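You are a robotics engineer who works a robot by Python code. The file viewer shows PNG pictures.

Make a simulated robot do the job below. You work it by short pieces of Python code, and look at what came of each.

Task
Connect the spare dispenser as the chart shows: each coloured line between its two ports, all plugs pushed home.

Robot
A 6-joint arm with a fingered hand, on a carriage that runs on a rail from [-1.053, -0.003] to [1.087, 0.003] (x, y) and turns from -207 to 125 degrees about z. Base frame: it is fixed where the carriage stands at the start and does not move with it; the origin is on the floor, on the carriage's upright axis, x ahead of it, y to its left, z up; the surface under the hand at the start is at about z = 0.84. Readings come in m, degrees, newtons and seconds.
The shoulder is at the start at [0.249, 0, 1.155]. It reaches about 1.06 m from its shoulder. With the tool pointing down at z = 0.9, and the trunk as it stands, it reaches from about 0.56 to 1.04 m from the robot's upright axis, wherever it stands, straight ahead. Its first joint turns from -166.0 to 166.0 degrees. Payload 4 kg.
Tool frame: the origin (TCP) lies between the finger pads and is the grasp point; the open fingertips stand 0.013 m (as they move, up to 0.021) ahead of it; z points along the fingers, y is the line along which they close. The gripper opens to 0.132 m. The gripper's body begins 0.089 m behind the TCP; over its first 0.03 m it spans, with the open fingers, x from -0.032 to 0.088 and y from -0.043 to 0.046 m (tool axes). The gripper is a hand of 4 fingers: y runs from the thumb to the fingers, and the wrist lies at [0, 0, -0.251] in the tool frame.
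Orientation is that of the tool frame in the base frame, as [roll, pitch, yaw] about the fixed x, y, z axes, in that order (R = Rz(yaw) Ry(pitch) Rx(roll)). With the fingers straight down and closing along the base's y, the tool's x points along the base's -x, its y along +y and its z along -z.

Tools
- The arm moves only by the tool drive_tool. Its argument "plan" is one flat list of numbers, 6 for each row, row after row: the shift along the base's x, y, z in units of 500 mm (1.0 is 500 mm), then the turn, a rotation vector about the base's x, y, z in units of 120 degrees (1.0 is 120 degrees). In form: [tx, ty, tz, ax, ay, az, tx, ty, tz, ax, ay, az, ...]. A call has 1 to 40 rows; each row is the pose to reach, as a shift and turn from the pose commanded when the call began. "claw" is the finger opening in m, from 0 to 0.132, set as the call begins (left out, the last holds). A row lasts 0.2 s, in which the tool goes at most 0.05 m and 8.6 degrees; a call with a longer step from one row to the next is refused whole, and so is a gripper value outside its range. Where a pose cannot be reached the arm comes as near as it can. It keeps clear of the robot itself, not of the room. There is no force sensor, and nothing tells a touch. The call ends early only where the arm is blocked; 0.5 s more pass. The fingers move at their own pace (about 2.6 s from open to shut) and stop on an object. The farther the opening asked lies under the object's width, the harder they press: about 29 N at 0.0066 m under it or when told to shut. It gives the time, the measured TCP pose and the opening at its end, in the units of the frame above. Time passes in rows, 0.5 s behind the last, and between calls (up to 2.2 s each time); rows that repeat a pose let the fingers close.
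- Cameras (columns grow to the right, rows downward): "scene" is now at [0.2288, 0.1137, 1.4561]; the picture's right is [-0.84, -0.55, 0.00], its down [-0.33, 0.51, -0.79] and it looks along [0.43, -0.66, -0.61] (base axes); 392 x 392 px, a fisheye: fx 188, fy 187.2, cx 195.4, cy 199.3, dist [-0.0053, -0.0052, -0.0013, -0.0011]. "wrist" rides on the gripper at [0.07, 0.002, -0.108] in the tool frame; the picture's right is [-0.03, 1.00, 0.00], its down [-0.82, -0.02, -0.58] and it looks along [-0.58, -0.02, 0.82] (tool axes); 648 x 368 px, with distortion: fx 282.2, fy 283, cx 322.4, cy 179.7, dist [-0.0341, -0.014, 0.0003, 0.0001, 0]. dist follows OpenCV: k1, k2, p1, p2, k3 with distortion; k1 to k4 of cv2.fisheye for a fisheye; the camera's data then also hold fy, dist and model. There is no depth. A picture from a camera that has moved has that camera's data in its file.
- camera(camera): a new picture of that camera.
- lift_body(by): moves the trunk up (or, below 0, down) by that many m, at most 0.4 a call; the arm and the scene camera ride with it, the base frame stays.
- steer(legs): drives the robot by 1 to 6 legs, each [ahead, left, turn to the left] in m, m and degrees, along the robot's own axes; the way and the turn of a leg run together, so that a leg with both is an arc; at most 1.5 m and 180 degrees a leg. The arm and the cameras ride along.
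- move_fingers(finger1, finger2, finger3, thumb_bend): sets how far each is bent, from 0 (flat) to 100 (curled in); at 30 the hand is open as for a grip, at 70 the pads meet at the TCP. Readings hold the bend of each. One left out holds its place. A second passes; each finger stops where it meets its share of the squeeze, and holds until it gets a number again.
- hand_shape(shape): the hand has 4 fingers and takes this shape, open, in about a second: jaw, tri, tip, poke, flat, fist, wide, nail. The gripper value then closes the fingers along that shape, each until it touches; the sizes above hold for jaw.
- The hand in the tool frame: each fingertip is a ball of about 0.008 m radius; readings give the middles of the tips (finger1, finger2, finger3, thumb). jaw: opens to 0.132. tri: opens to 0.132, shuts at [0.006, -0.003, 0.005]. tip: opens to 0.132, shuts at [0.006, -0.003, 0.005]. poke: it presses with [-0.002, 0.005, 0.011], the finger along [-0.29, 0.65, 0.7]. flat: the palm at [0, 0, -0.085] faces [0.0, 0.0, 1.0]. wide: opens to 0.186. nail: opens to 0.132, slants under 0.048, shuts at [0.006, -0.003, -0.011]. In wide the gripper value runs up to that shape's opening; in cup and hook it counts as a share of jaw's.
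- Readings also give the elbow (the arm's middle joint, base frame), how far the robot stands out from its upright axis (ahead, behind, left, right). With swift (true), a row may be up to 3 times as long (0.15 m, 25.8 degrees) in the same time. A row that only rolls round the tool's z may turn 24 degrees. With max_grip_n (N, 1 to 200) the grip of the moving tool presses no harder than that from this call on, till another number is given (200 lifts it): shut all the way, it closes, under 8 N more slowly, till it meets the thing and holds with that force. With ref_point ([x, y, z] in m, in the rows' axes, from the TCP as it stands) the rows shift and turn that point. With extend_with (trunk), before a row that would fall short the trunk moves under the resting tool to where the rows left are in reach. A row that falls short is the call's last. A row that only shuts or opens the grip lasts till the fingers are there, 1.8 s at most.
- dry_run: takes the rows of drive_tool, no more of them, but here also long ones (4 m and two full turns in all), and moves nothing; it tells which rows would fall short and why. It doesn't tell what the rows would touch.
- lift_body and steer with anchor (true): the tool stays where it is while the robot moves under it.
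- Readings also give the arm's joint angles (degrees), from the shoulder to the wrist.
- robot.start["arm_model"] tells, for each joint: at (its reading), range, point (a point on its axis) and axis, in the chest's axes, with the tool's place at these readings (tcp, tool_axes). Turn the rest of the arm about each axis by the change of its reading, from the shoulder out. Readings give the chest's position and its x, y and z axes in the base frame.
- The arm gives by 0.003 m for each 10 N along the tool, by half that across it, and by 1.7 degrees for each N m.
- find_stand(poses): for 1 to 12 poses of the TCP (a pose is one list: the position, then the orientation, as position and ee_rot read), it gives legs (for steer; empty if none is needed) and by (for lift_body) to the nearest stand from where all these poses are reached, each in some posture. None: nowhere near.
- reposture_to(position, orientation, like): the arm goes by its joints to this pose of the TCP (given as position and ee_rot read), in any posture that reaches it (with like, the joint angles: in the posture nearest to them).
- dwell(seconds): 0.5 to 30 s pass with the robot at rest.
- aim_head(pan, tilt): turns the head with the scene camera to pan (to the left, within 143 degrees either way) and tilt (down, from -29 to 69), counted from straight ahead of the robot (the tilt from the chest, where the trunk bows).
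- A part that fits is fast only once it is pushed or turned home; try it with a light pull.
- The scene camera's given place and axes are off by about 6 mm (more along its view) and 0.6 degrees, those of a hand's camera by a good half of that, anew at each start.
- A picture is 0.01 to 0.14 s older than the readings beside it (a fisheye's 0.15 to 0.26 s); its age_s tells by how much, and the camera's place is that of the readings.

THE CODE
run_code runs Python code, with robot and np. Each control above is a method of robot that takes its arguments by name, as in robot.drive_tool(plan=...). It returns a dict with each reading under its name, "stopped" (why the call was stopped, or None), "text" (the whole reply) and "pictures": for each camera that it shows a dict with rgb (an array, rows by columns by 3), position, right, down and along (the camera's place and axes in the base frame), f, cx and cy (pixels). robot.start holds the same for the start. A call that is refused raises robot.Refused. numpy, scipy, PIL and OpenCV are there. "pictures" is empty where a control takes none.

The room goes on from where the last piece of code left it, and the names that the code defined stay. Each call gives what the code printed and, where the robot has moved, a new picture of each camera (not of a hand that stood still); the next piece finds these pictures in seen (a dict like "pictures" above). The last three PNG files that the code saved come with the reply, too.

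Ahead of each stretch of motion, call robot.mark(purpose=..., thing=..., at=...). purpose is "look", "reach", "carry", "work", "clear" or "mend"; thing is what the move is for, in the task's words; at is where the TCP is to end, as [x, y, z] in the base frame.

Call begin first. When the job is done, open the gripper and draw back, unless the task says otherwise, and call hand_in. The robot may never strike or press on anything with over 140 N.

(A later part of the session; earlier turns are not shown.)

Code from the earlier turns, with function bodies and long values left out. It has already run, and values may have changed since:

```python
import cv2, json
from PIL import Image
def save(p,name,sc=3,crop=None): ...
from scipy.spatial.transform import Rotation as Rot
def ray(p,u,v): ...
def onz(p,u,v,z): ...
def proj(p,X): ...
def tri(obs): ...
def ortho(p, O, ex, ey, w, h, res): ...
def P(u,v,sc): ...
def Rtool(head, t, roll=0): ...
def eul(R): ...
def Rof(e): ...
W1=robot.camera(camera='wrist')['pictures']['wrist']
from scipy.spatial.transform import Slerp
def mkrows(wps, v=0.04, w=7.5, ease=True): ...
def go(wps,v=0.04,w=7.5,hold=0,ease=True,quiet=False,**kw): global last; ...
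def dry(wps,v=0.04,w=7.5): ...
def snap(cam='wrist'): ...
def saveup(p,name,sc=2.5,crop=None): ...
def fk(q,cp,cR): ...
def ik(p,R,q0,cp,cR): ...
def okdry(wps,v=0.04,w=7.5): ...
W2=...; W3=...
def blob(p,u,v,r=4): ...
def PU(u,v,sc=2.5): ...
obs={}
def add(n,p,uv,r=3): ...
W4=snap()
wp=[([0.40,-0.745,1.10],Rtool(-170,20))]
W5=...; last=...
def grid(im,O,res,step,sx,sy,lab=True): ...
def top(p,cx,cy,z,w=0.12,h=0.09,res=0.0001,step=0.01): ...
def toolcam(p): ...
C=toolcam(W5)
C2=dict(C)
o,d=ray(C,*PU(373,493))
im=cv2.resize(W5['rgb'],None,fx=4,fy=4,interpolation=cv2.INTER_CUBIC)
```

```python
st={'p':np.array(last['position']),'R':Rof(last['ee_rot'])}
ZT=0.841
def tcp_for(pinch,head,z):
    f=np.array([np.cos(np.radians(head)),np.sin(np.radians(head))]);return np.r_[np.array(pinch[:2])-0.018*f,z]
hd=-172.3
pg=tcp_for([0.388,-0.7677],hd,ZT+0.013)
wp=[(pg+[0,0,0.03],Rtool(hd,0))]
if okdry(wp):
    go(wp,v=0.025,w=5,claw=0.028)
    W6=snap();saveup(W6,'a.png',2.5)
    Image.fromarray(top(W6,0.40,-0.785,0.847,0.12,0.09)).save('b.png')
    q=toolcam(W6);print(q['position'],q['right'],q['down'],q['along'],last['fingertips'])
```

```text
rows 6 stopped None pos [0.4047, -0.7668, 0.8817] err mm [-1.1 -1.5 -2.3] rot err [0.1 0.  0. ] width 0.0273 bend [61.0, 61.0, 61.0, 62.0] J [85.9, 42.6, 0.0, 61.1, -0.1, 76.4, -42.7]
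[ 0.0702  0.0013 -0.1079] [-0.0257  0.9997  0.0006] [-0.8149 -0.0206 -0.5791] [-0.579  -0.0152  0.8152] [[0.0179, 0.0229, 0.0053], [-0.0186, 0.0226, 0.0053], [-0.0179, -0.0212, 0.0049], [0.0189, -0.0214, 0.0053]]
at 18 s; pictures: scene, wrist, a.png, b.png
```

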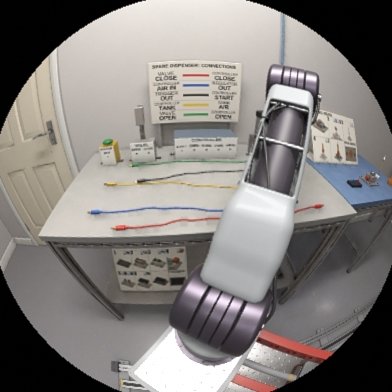

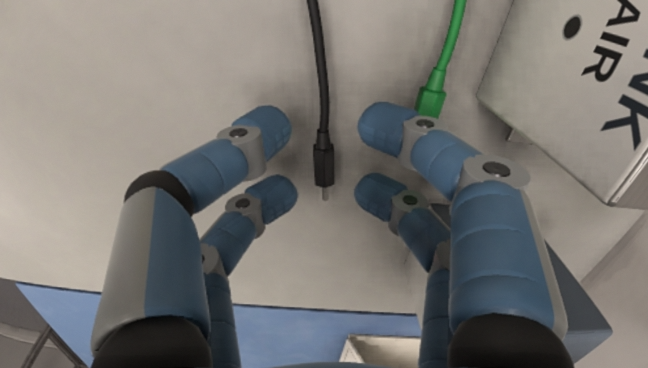

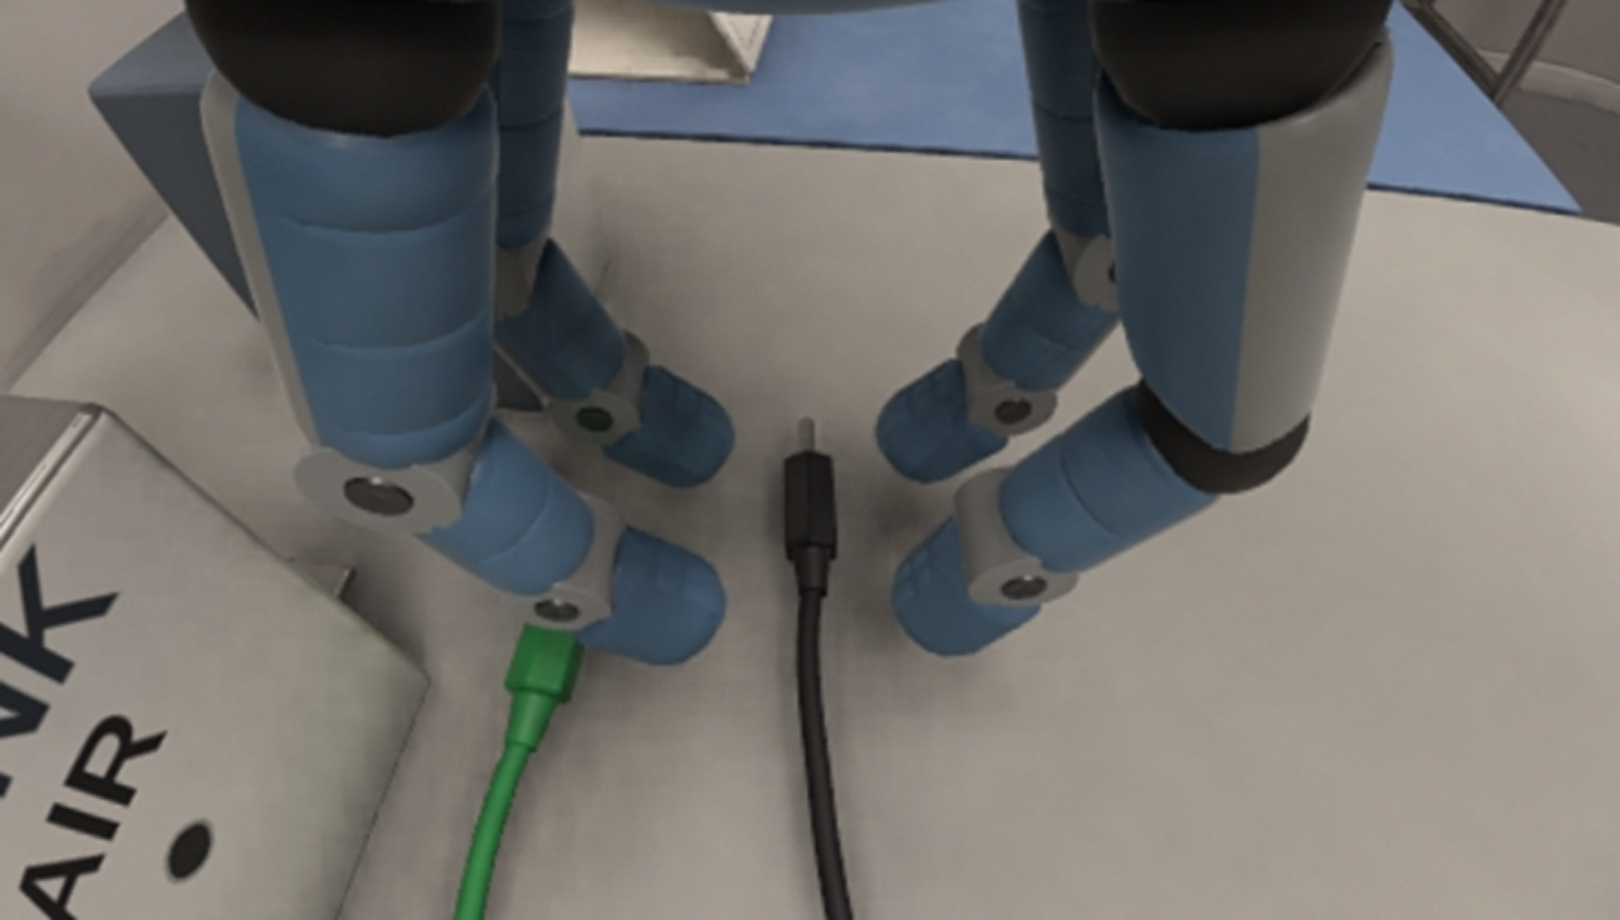

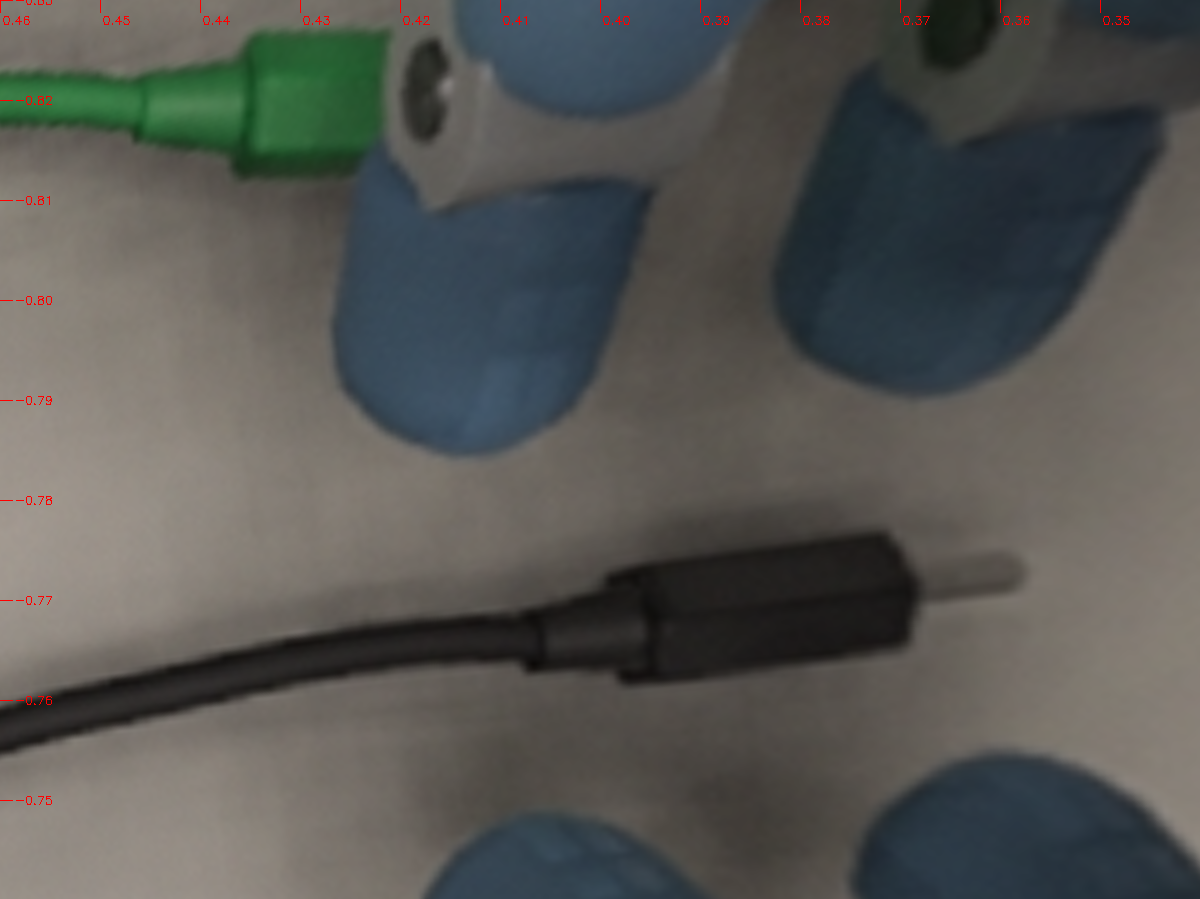

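```python
print('tank corner',tri([(W5,*PU(425,884)),(W6,*PU(429,683))]))
print('pin tip',tri([(W5,*PU(755,688)),(W6,*PU(807,423))]))
print('body top rear',tri([(W5,*P(245+320*8,412,8)),(W6,*PU(812,544))]))
print('boot end',tri([(W5,*P(252+320*8,286,8)),(W6,*PU(813,590))]))
add('tank',W6,PU(190,851),14)
print(tri(obs['tank']))
o,d=ray(*obs['tank'][-1]);print(o+d*(-0.842-o[1])/d[1])
im=ortho(W6,[0.50,-0.842,0.92],[-1,0,0],[0,0,-1],0.08,0.09,0.0001)
Image.fromarray(grid(im,[0.50,0.92],0.0001,0.01,-1,-1)).save('a.png')
```

```text
tank corner (array([ 0.441 , -0.8322,  0.8647]), [array([-0.3, -0. ]), array([0.5, 0.1])])
pin tip (array([ 0.3556, -0.7728,  0.8414]), [array([0.2, 0.8]), array([-0.2, -0.8])])
body top rear (array([ 0.3949, -0.7674,  0.8463]), [array([-0.1,  0.7]), array([ 0.1, -0.7])])
boot end (array([ 0.4041, -0.7662,  0.8418]), [array([-0.1,  0.5]), array([ 0.2, -0.5])])
(array([ 0.4738, -0.8467,  0.8828]), [array([-0.,  0.]), array([0. , 0.1])])
[ 0.4739 -0.842   0.8885]
at 18 s; pictures: a.png
```

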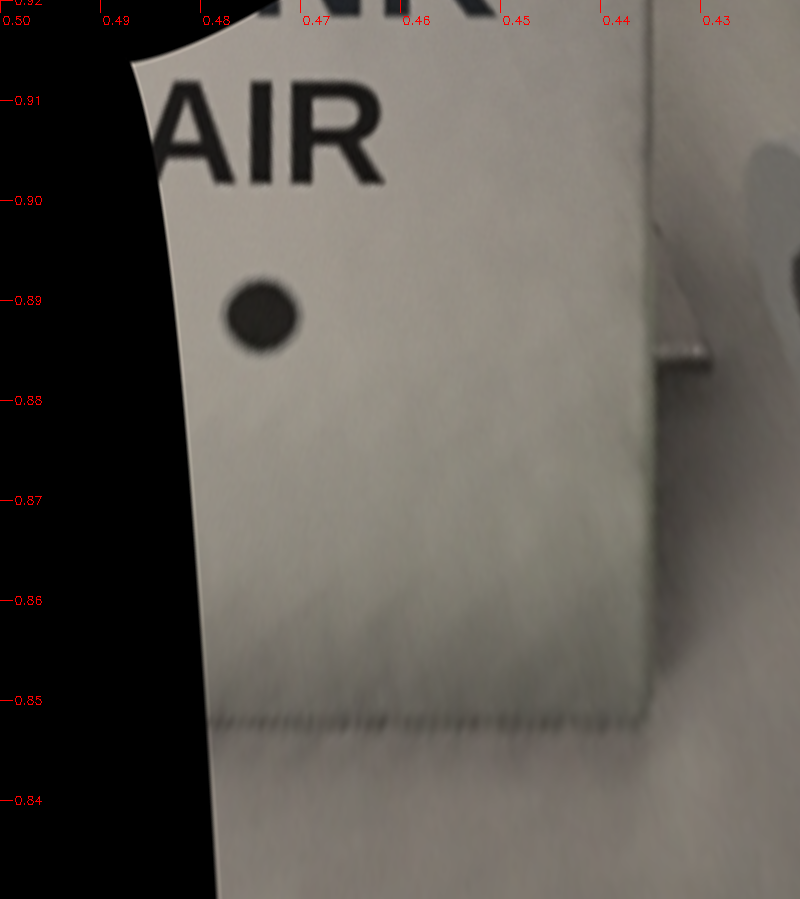

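```python
def rel(d,R=None,**kw): return go([(st['p']+np.array(d,float),st['R'] if R is None else R)],**kw)
def crop(p,name,c=(324,185),w=100,h=80,sc=6):
    saveup(p,name,sc,(c[0]-w,c[1]-h,c[0]+w,c[1]+h))
rel([0.0005,0.0,-0.027],v=0.012)
W7=snap();crop(W7,'a.png',(324,165))
Image.fromarray(top(W7,0.40,-0.77,0.846,0.10,0.07)).save('b.png')
print(W6['position'],W7['position'],last['fingertips'])
```

```text
rows 4 stopped None pos [0.4057, -0.767, 0.8559] err mm [-0.6 -1.7 -1.1] rot err [0.1 0.  0. ] width 0.0273 bend [61.0, 61.0, 61.0, 62.0] J [85.9, 43.3, 0.0, 63.7, -0.1, 73.1, -42.7]
[ 0.4745 -0.7589  0.9896] [ 0.4743 -0.7584  0.9636] [[0.0179, 0.0229, 0.0053], [-0.0186, 0.0226, 0.0053], [-0.0179, -0.0212, 0.0049], [0.0189, -0.0214, 0.0053]]
at 19 s; pictures: scene, wrist, a.png, b.png
```

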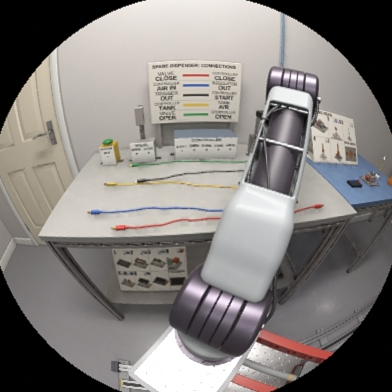

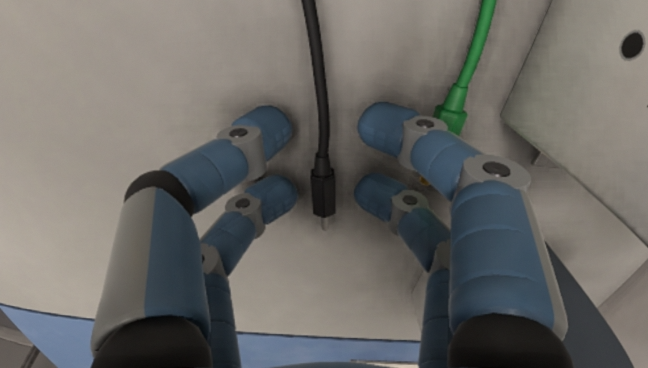

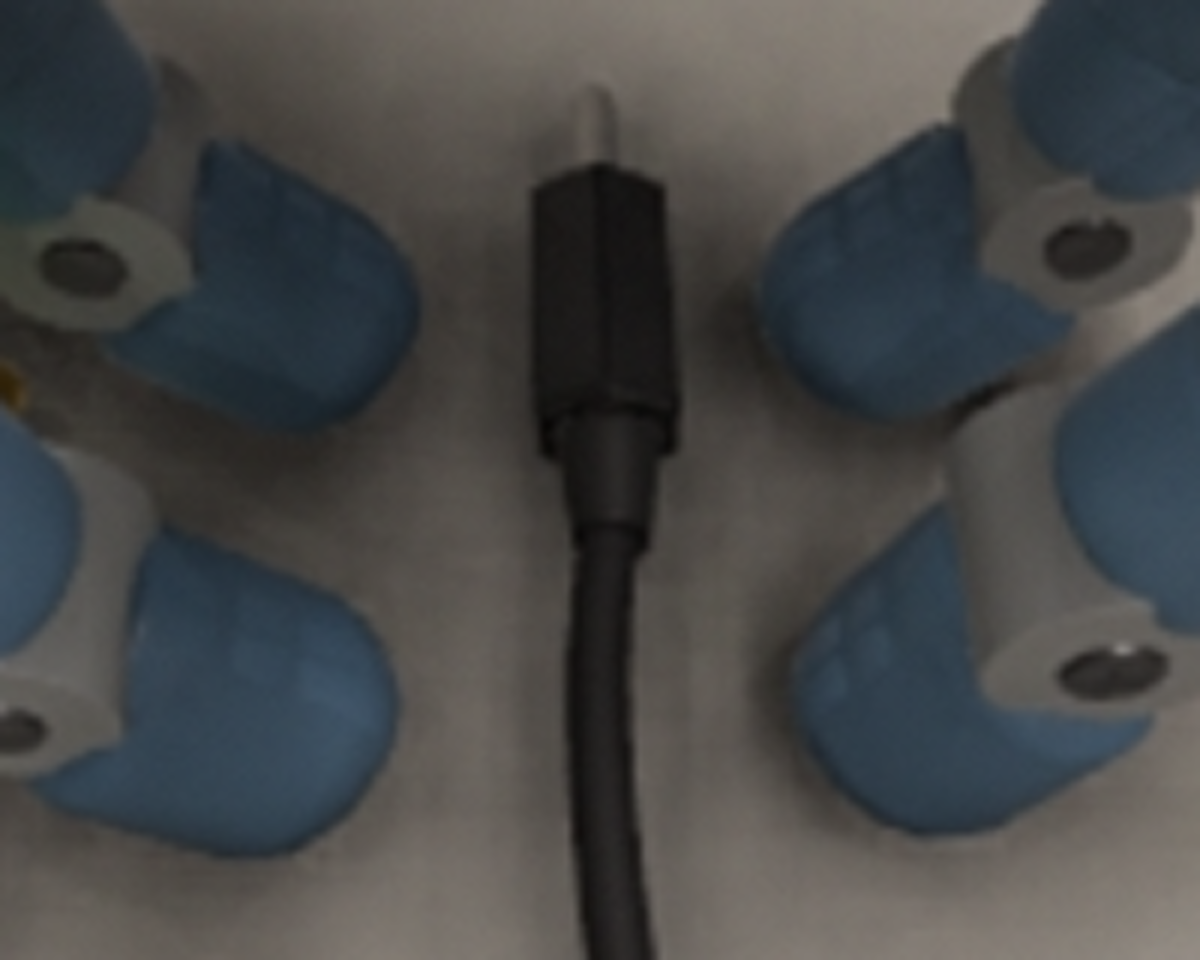

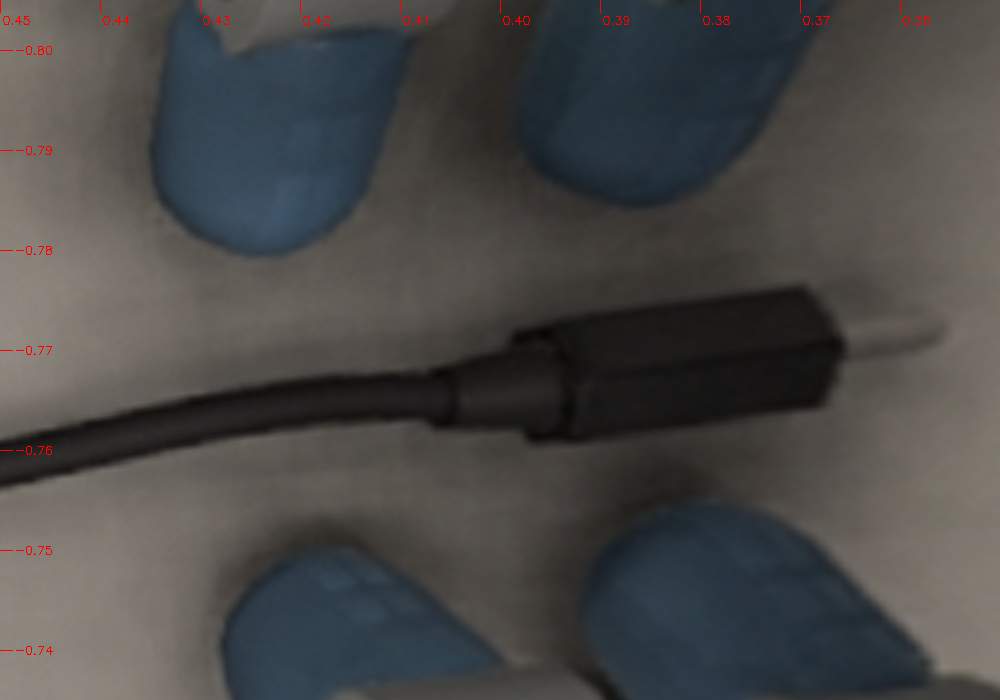

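```python
def PC(u,v,c=(324,165),w=100,h=80,sc=6):
    a,b=P(u,v,sc);return c[0]+w-1-a,c[1]+h-1-b
crop(W6,'a.png',(324,165))
save(W6,'b.png',6,(440,0,648,180));save(W7,'c.png',6,(440,0,648,180))
add('tank',W7,(632,45),16)
print(tri(obs['tank'][1:]))
```

```text
Traceback (most recent call last):
  File "code18", line 6, in <module>
    add('tank',W7,(632,45),16)
    ~~~^^^^^^^^^^^^^^^^^^^^^^^
  File "code10", line 14, in add
    def add(n,p,uv,r=3): obs.setdefault(n,[]).append((p,*blob(p,*uv,r)))
                                                         ~~~~^^^^^^^^^
  File "code10", line 10, in blob
    u=ui+(d*xx).sum()/d.sum();v=vi+(d*yy).sum()/d.sum()
          ~^~~
ValueError: operands could not be broadcast together with shapes (33,32) (33,33)
at 19 s; pictures: a.png, b.png, c.png
```

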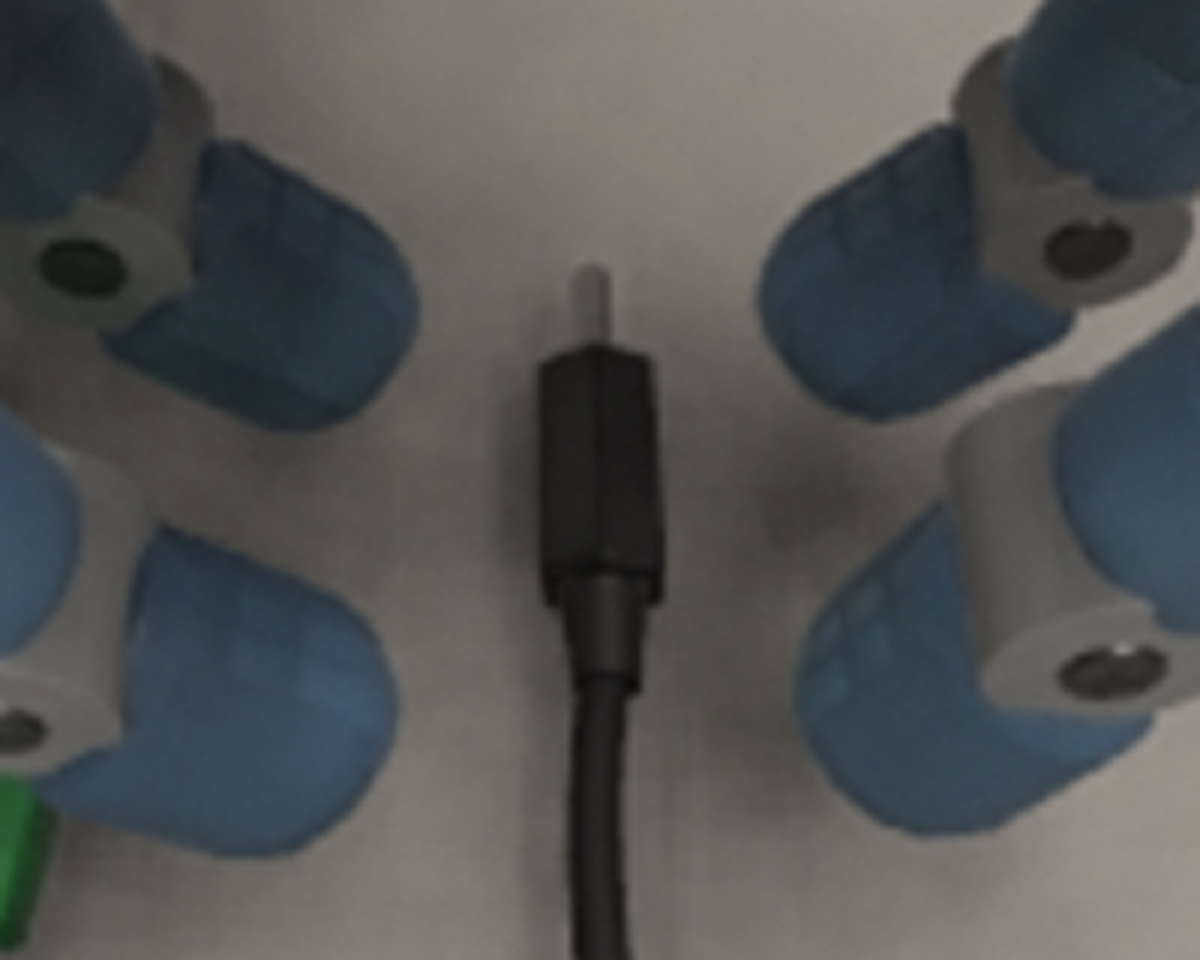

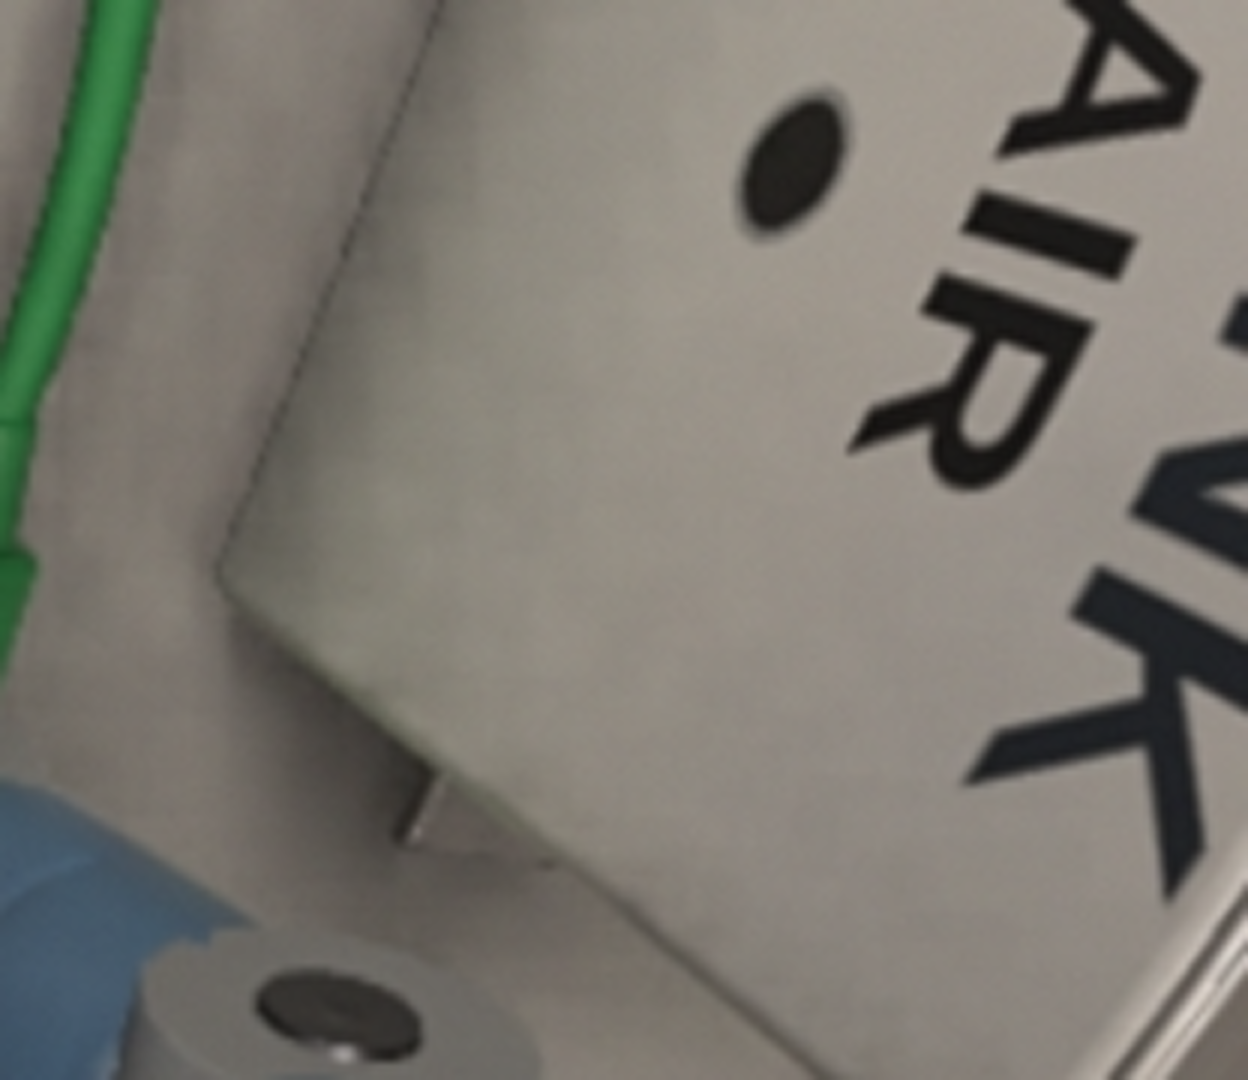

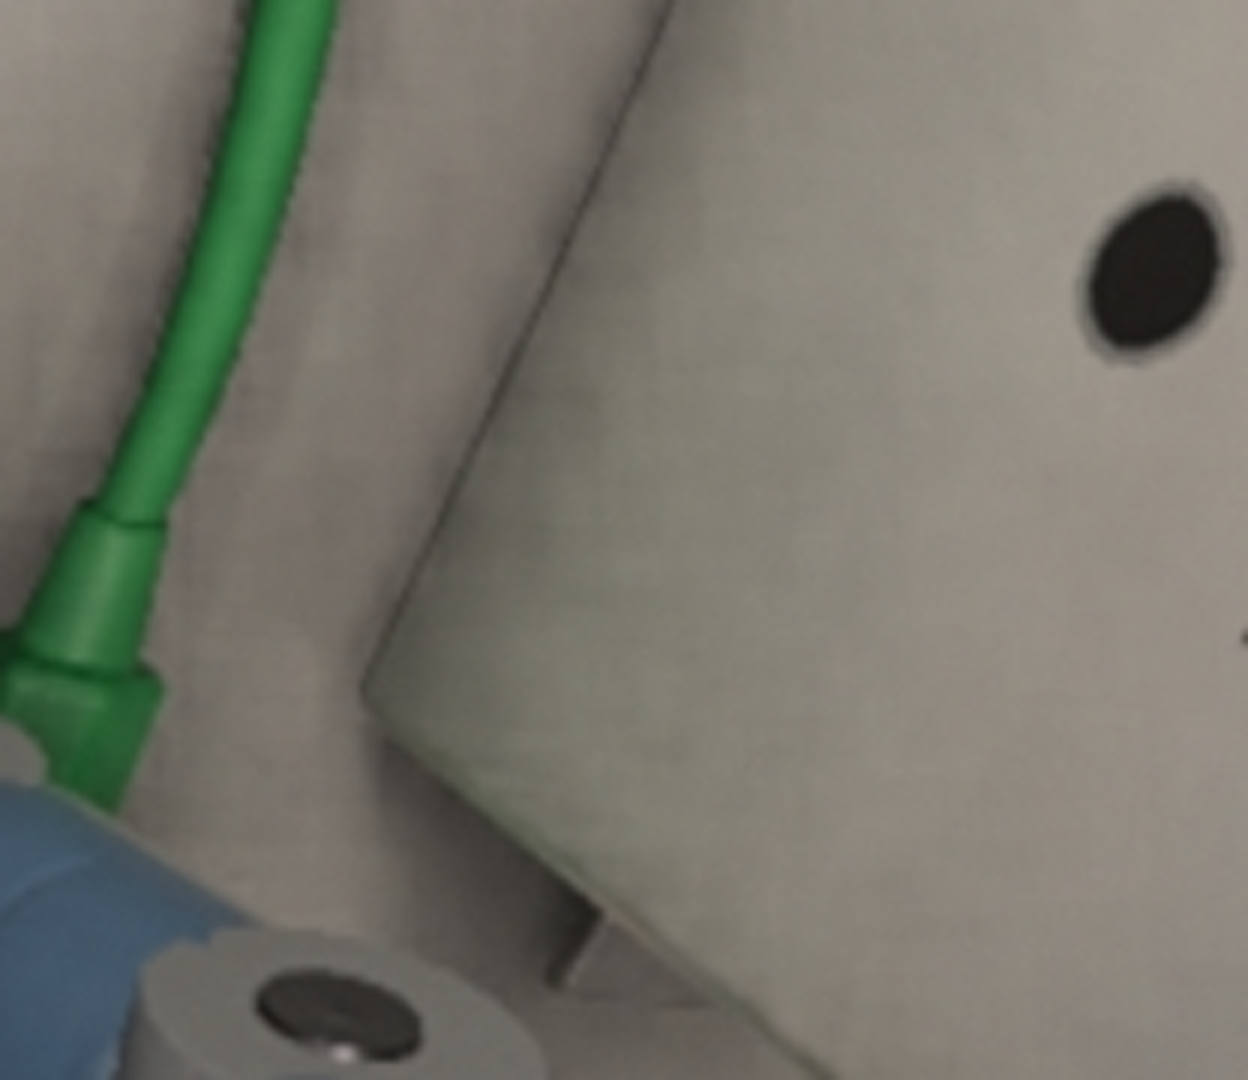

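```python
def blob(p,u,v,r=4):
    g=np.pad(p['rgb'].astype(float).mean(2),30,mode='edge')
    for it in range(3):
        ui,vi=int(round(u)),int(round(v))
        w=g[vi+30-r:vi+30+r+1,ui+30-r:ui+30+r+1]
        bg=np.median(np.r_[w[0],w[-1],w[:,0],w[:,-1]])
        d=np.clip(bg-w-0.25*(bg-w.min()),0,None)
        yy,xx=np.mgrid[-r:r+1,-r:r+1]
        u=ui+(d*xx).sum()/d.sum();v=vi+(d*yy).sum()/d.sum()
    return u,v
add('tank',W7,(632,45),18)
print(tri(obs['tank'][1:]))
def PS(u,v,x0,y0,sc): a,b=P(u,v,sc);return a+x0,b+y0
print('corner',tri([(W6,*PS(216,577,440,0,6)),(W7,*PS(361,693,440,0,6))]))
print('bracket',tri([(W6,*PS(403,842,440,0,6)),(W7,*PS(555,987,440,0,6))]))
print('pin',tri([(W6,*PC(591,281)),(W7,*PC(595,105))]))
print('front top',tri([(W6,*PC(592,342)),(W7,*PC(598,163))]))
print('rear top',tri([(W6,*PC(606,556)),(W7,*PC(611,392))]))
print('boot',tri([(W6,*PC(606,675)),(W7,*PC(611,524))]))
```

```text
(array([ 0.4737, -0.8464,  0.8832]), [array([-0.2,  0.6]), array([ 0.3, -0.5])])
corner (array([ 0.4326, -0.8479,  0.8379]), [array([-0.4,  0.5]), array([ 0.5, -0.5])])
bracket (array([ 0.4099, -0.8764,  0.8404]), [array([-0.6,  0.5]), array([ 0.7, -0.5])])
pin (array([ 0.3624, -0.7719,  0.8503]), [array([-0.8, -0. ]), array([1., 0.])])
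front top (array([ 0.3736, -0.7704,  0.8546]), [array([-1., -0.]), array([1.2, 0.1])])
rear top (array([ 0.3977, -0.7665,  0.8546]), [array([-0.8,  0. ]), array([1., 0.])])
boot (array([ 0.409 , -0.7653,  0.8534]), [array([-0.8,  0. ]), array([1., 0.])])
at 19 s; pictures: none, as the robot has not moved
```

```python
rel([0.0005,0.0,-0.003],v=0.012,hold=1)
W8=snap();crop(W8,'a.png',(324,165))
print(W7['position'],W8['position'],last['fingertips'])
def shift(a,b,box):
    x0,y0,x1,y1=box
    A=a['rgb'][y0:y1,x0:x1].astype(np.float32).mean(2);B=b['rgb'].astype(np.float32).mean(2)
    M=np.float32([[1,0,x0],[0,1,y0]])
    r=cv2.matchTemplate(B[max(0,y0-12):y1+12,max(0,x0-12):x1+12],A,cv2.TM_CCOEFF_NORMED);_,_,_,l=cv2.minMaxLoc(r)
    M[0,2]=l[0]+max(0,x0-12);M[1,2]=l[1]+max(0,y0-12)
    cc,M=cv2.findTransformECC(A,B,M,cv2.MOTION_TRANSLATION,(3,60,1e-5),None,1)
    return np.round([M[0,2]-x0,M[1,2]-y0,cc],2)
print('plug',shift(W7,W8,(306,150,342,236)),'hole',shift(W7,W8,(615,25,648,65)))
for b in [(228,193,252,212),(398,191,422,210),(226,124,252,141),(412,116,438,132)]: print(shift(W7,W8,b))
```

```text
rows 2 stopped None pos [0.4061, -0.7655, 0.8536] err mm [-0.7 -0.2 -0.4] rot err [-0.   0.1  0. ] width 0.0275 bend [61.0, 61.0, 62.0, 62.0] J [85.8, 43.1, 0.0, 64.2, -0.1, 72.6, -42.7]
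[ 0.4743 -0.7584  0.9636] [ 0.4742 -0.7584  0.9627] [[0.0179, 0.0229, 0.0053], [-0.0186, 0.0226, 0.0053], [-0.0179, -0.0212, 0.0049], [0.0189, -0.0214, 0.0053]]
plug [0.78 2.7  1.  ] hole [1.94 4.9  1.  ]
[ 0.41 -0.01  0.99]
[-0.07  0.02  1.  ]
[-0.01 -0.02  1.  ]
[0.25 0.04 0.99]
at 20 s; pictures: scene, wrist, a.png
```

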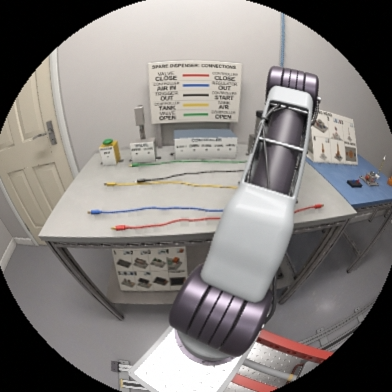

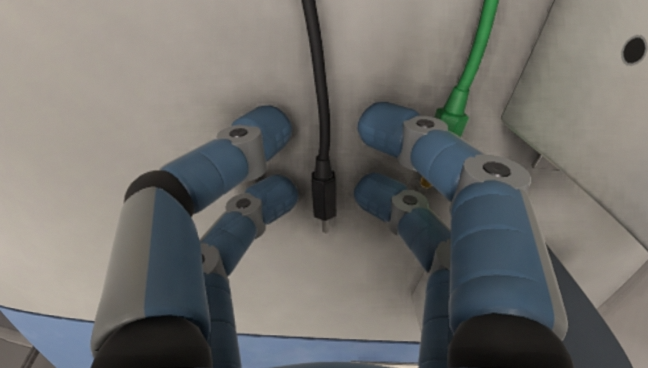

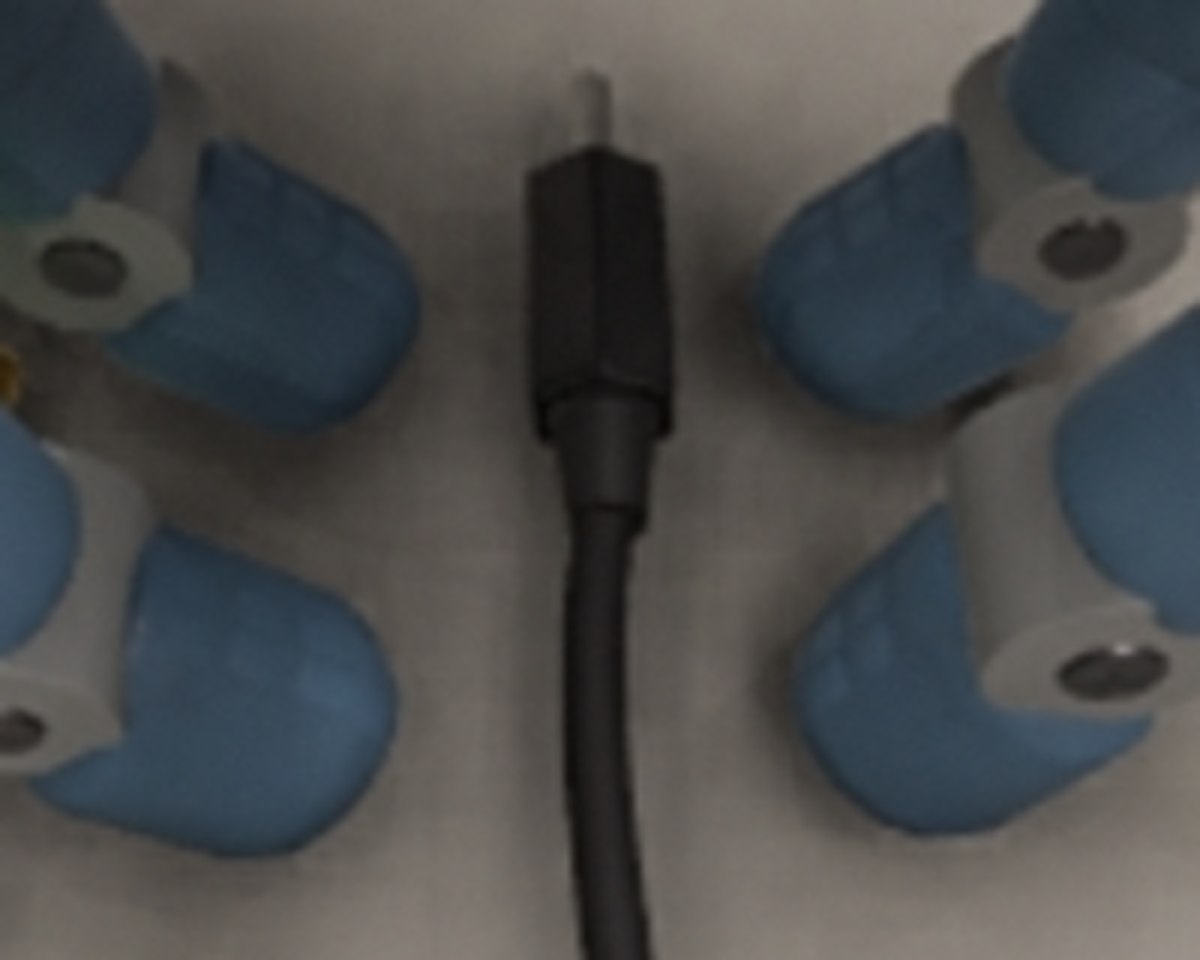

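```python
rel([0,0,0.001],hold=4,claw=0.004)
W9=snap();crop(W9,'a.png',(324,165))
print(W9['position'],last['fingertips'])
print('plug',shift(W8,W9,(314,205,336,238)),'hole',shift(W8,W9,(615,25,648,70)))
```

```text
rows 5 stopped None pos [0.4076, -0.766, 0.853] err mm [ 0.8 -0.7 -2. ] rot err [ 0.1  0.1 -0. ] width 0.0085 bend [71.0, 69.0, 68.0, 69.0] J [85.8, 43.2, 0.0, 64.2, -0.1, 72.6, -42.6]
[ 0.4762 -0.7574  0.9602] [[0.0181, 0.0074, 0.004], [-0.0182, 0.0109, 0.0035], [-0.0185, -0.0108, 0.003], [0.018, -0.0059, 0.003]]
plug [1.01 1.98 1.  ] hole [2.9 1.6 1. ]
at 21 s; pictures: scene, wrist, a.png
```

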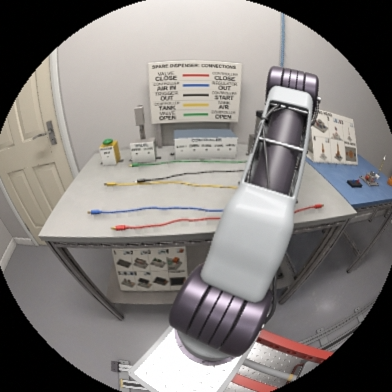

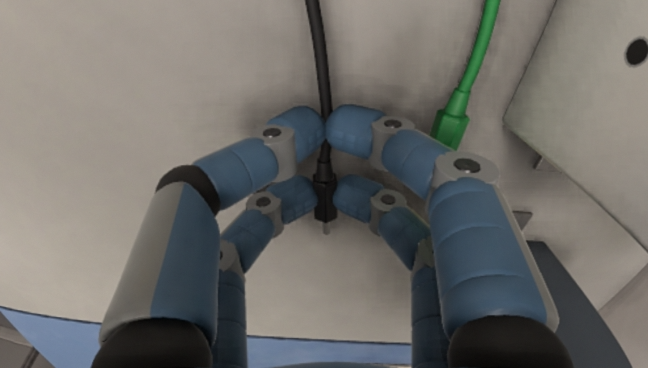

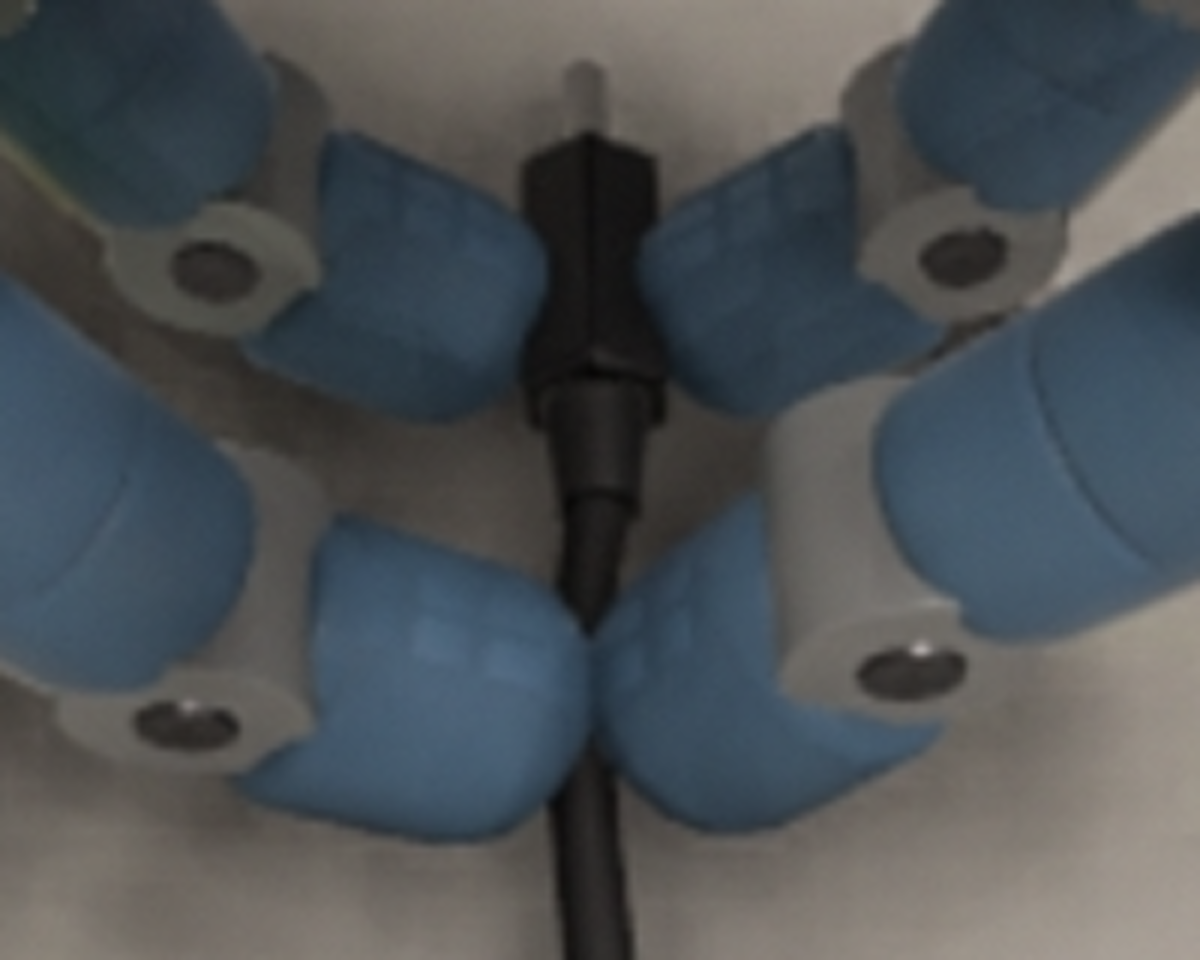

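```python
robot.mark(purpose="carry",thing="black plug to controller START",at=[0.838,-0.80,0.89])
rel([0,0.002,0.03],v=0.009)
W10=snap();crop(W10,'a.png',(324,165))
print(W10['position'],last['fingertips'])
```

```text
rows 5 stopped None pos [0.4074, -0.7651, 0.8829] err mm [ 0.6 -1.8 -2.1] rot err [ 0.1  0.1 -0. ] width 0.0068 bend [71.0, 69.0, 68.0, 69.0] J [85.9, 42.1, 0.0, 61.7, -0.1, 76.2, -42.7]
[ 0.4756 -0.7558  0.991 ] [[0.0181, 0.0074, 0.004], [-0.0177, 0.0107, 0.0051], [-0.0178, -0.011, 0.0052], [0.0179, -0.0075, 0.0046]]
at 23 s; pictures: scene, wrist, a.png
```

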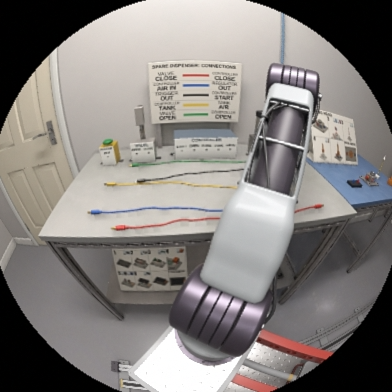

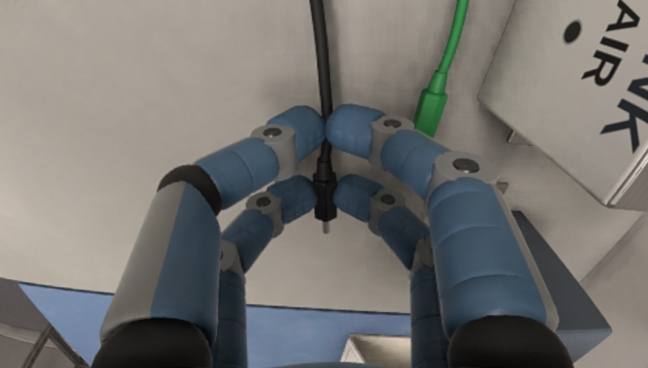

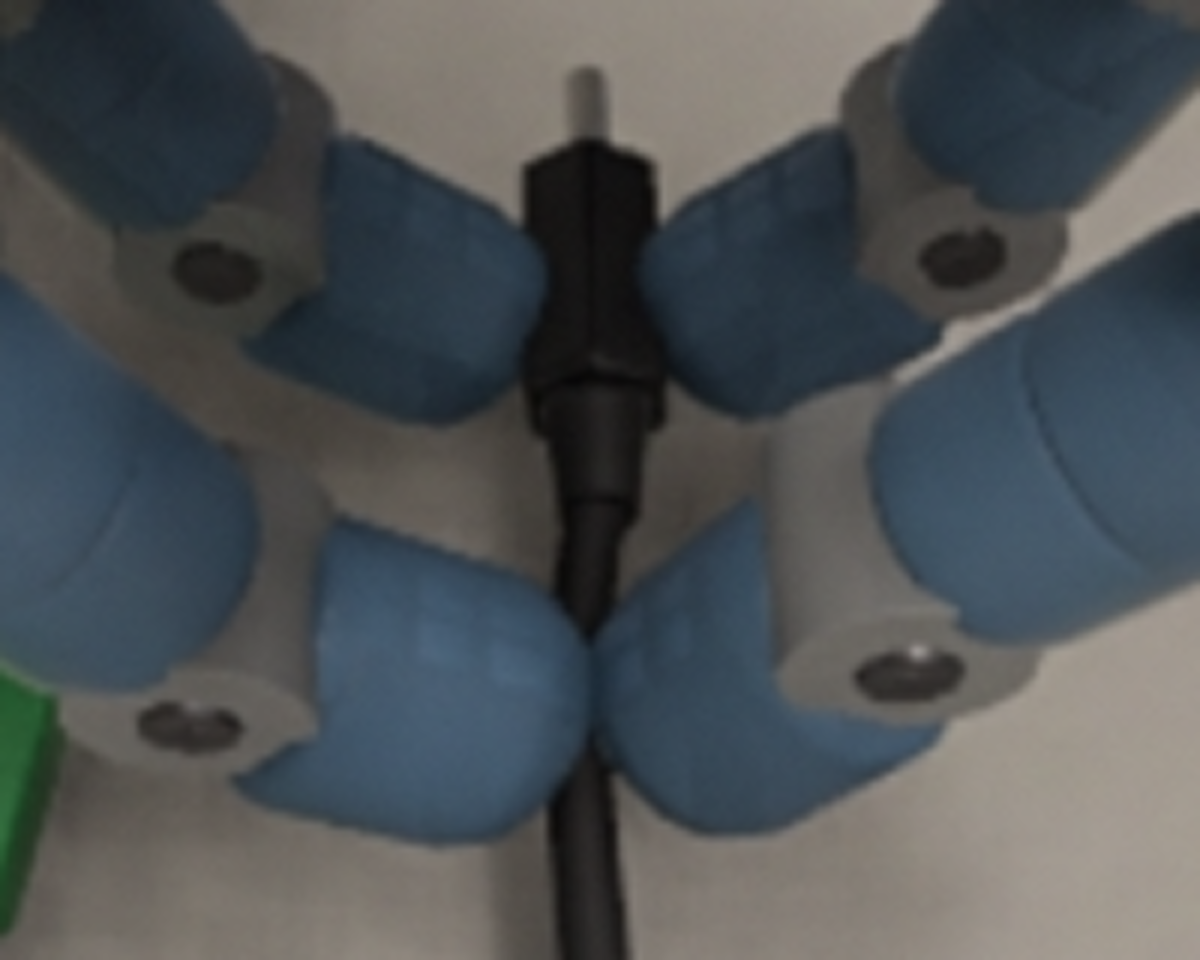

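```python
def onplane(p,u,v,ax,val):
    o,d=ray(p,u,v);return o+d*(val-o[ax])/d[ax]
C=dict(W10);C['position']=np.array([0.07,0.002,-0.1075]);C['right']=np.array([-0.0250,0.9997,0.0012]);C['down']=np.array([-0.8160,-0.0197,-0.5777]);C['along']=np.array([-0.5775,-0.0154,0.8162])
for n,uv in [('pin end',(586,68)),('pin',(586,86)),('front top',(588,140)),('rear top',(601,353))]:
    print(n,onplane(C,*PC(*uv),2,0.008 if 'pin' in n else 0.0018))
def arc(p0,R0,p1,R1,c1,c2=None,n=8):
    p0,p1,c1=map(np.array,(p0,p1,c1));c2=c1 if c2 is None else np.array(c2)
    sl=Slerp([0,1],Rot.from_matrix([R0,R1]));out=[]
    for t in np.linspace(0,1,n+1)[1:]:
        out.append(((1-t)**3*p0+3*(1-t)**2*t*c1+3*(1-t)*t*t*c2+t**3*p1,sl([min(1,t*1.15)])[0].as_matrix()))
    return out
RI=Rtool(-90,0)
wp=arc(st['p'],st['R'],[0.838,-0.765,0.891],RI,[0.48,-0.70,0.98],[0.82,-0.63,0.95],10)
if okdry(wp,0.03):
    go(wp,v=0.03,hold=1)
    W11=snap();saveup(W11,'a.png');crop(W11,'b.png',(324,205));print(W11['position'],last['fingertips'])
```

```text
pin end [-0.0495  0.0008  0.008 ]
pin [-0.0471  0.0009  0.008 ]
front top [-0.0341  0.0009  0.0018]
rear top [-0.0108  0.0003  0.0018]
rows 20 stopped None pos [0.8366, -0.7653, 0.8888] err mm [-1.4 -0.3 -2.2] rot err [-0.1  0.1 -0. ] width 0.0022 bend [69.0, 67.0, 67.0, 70.0] J [47.3, 24.1, 0.0, 91.8, -0.1, 64.0, -86.3]
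[ 0.838  -0.695   0.9966] [[0.0172, 0.0096, 0.0056], [-0.0178, 0.0128, 0.0058], [-0.0182, -0.0124, 0.0061], [0.0184, -0.0082, 0.0053]]
at 27 s; pictures: scene, wrist, a.png, b.png
```

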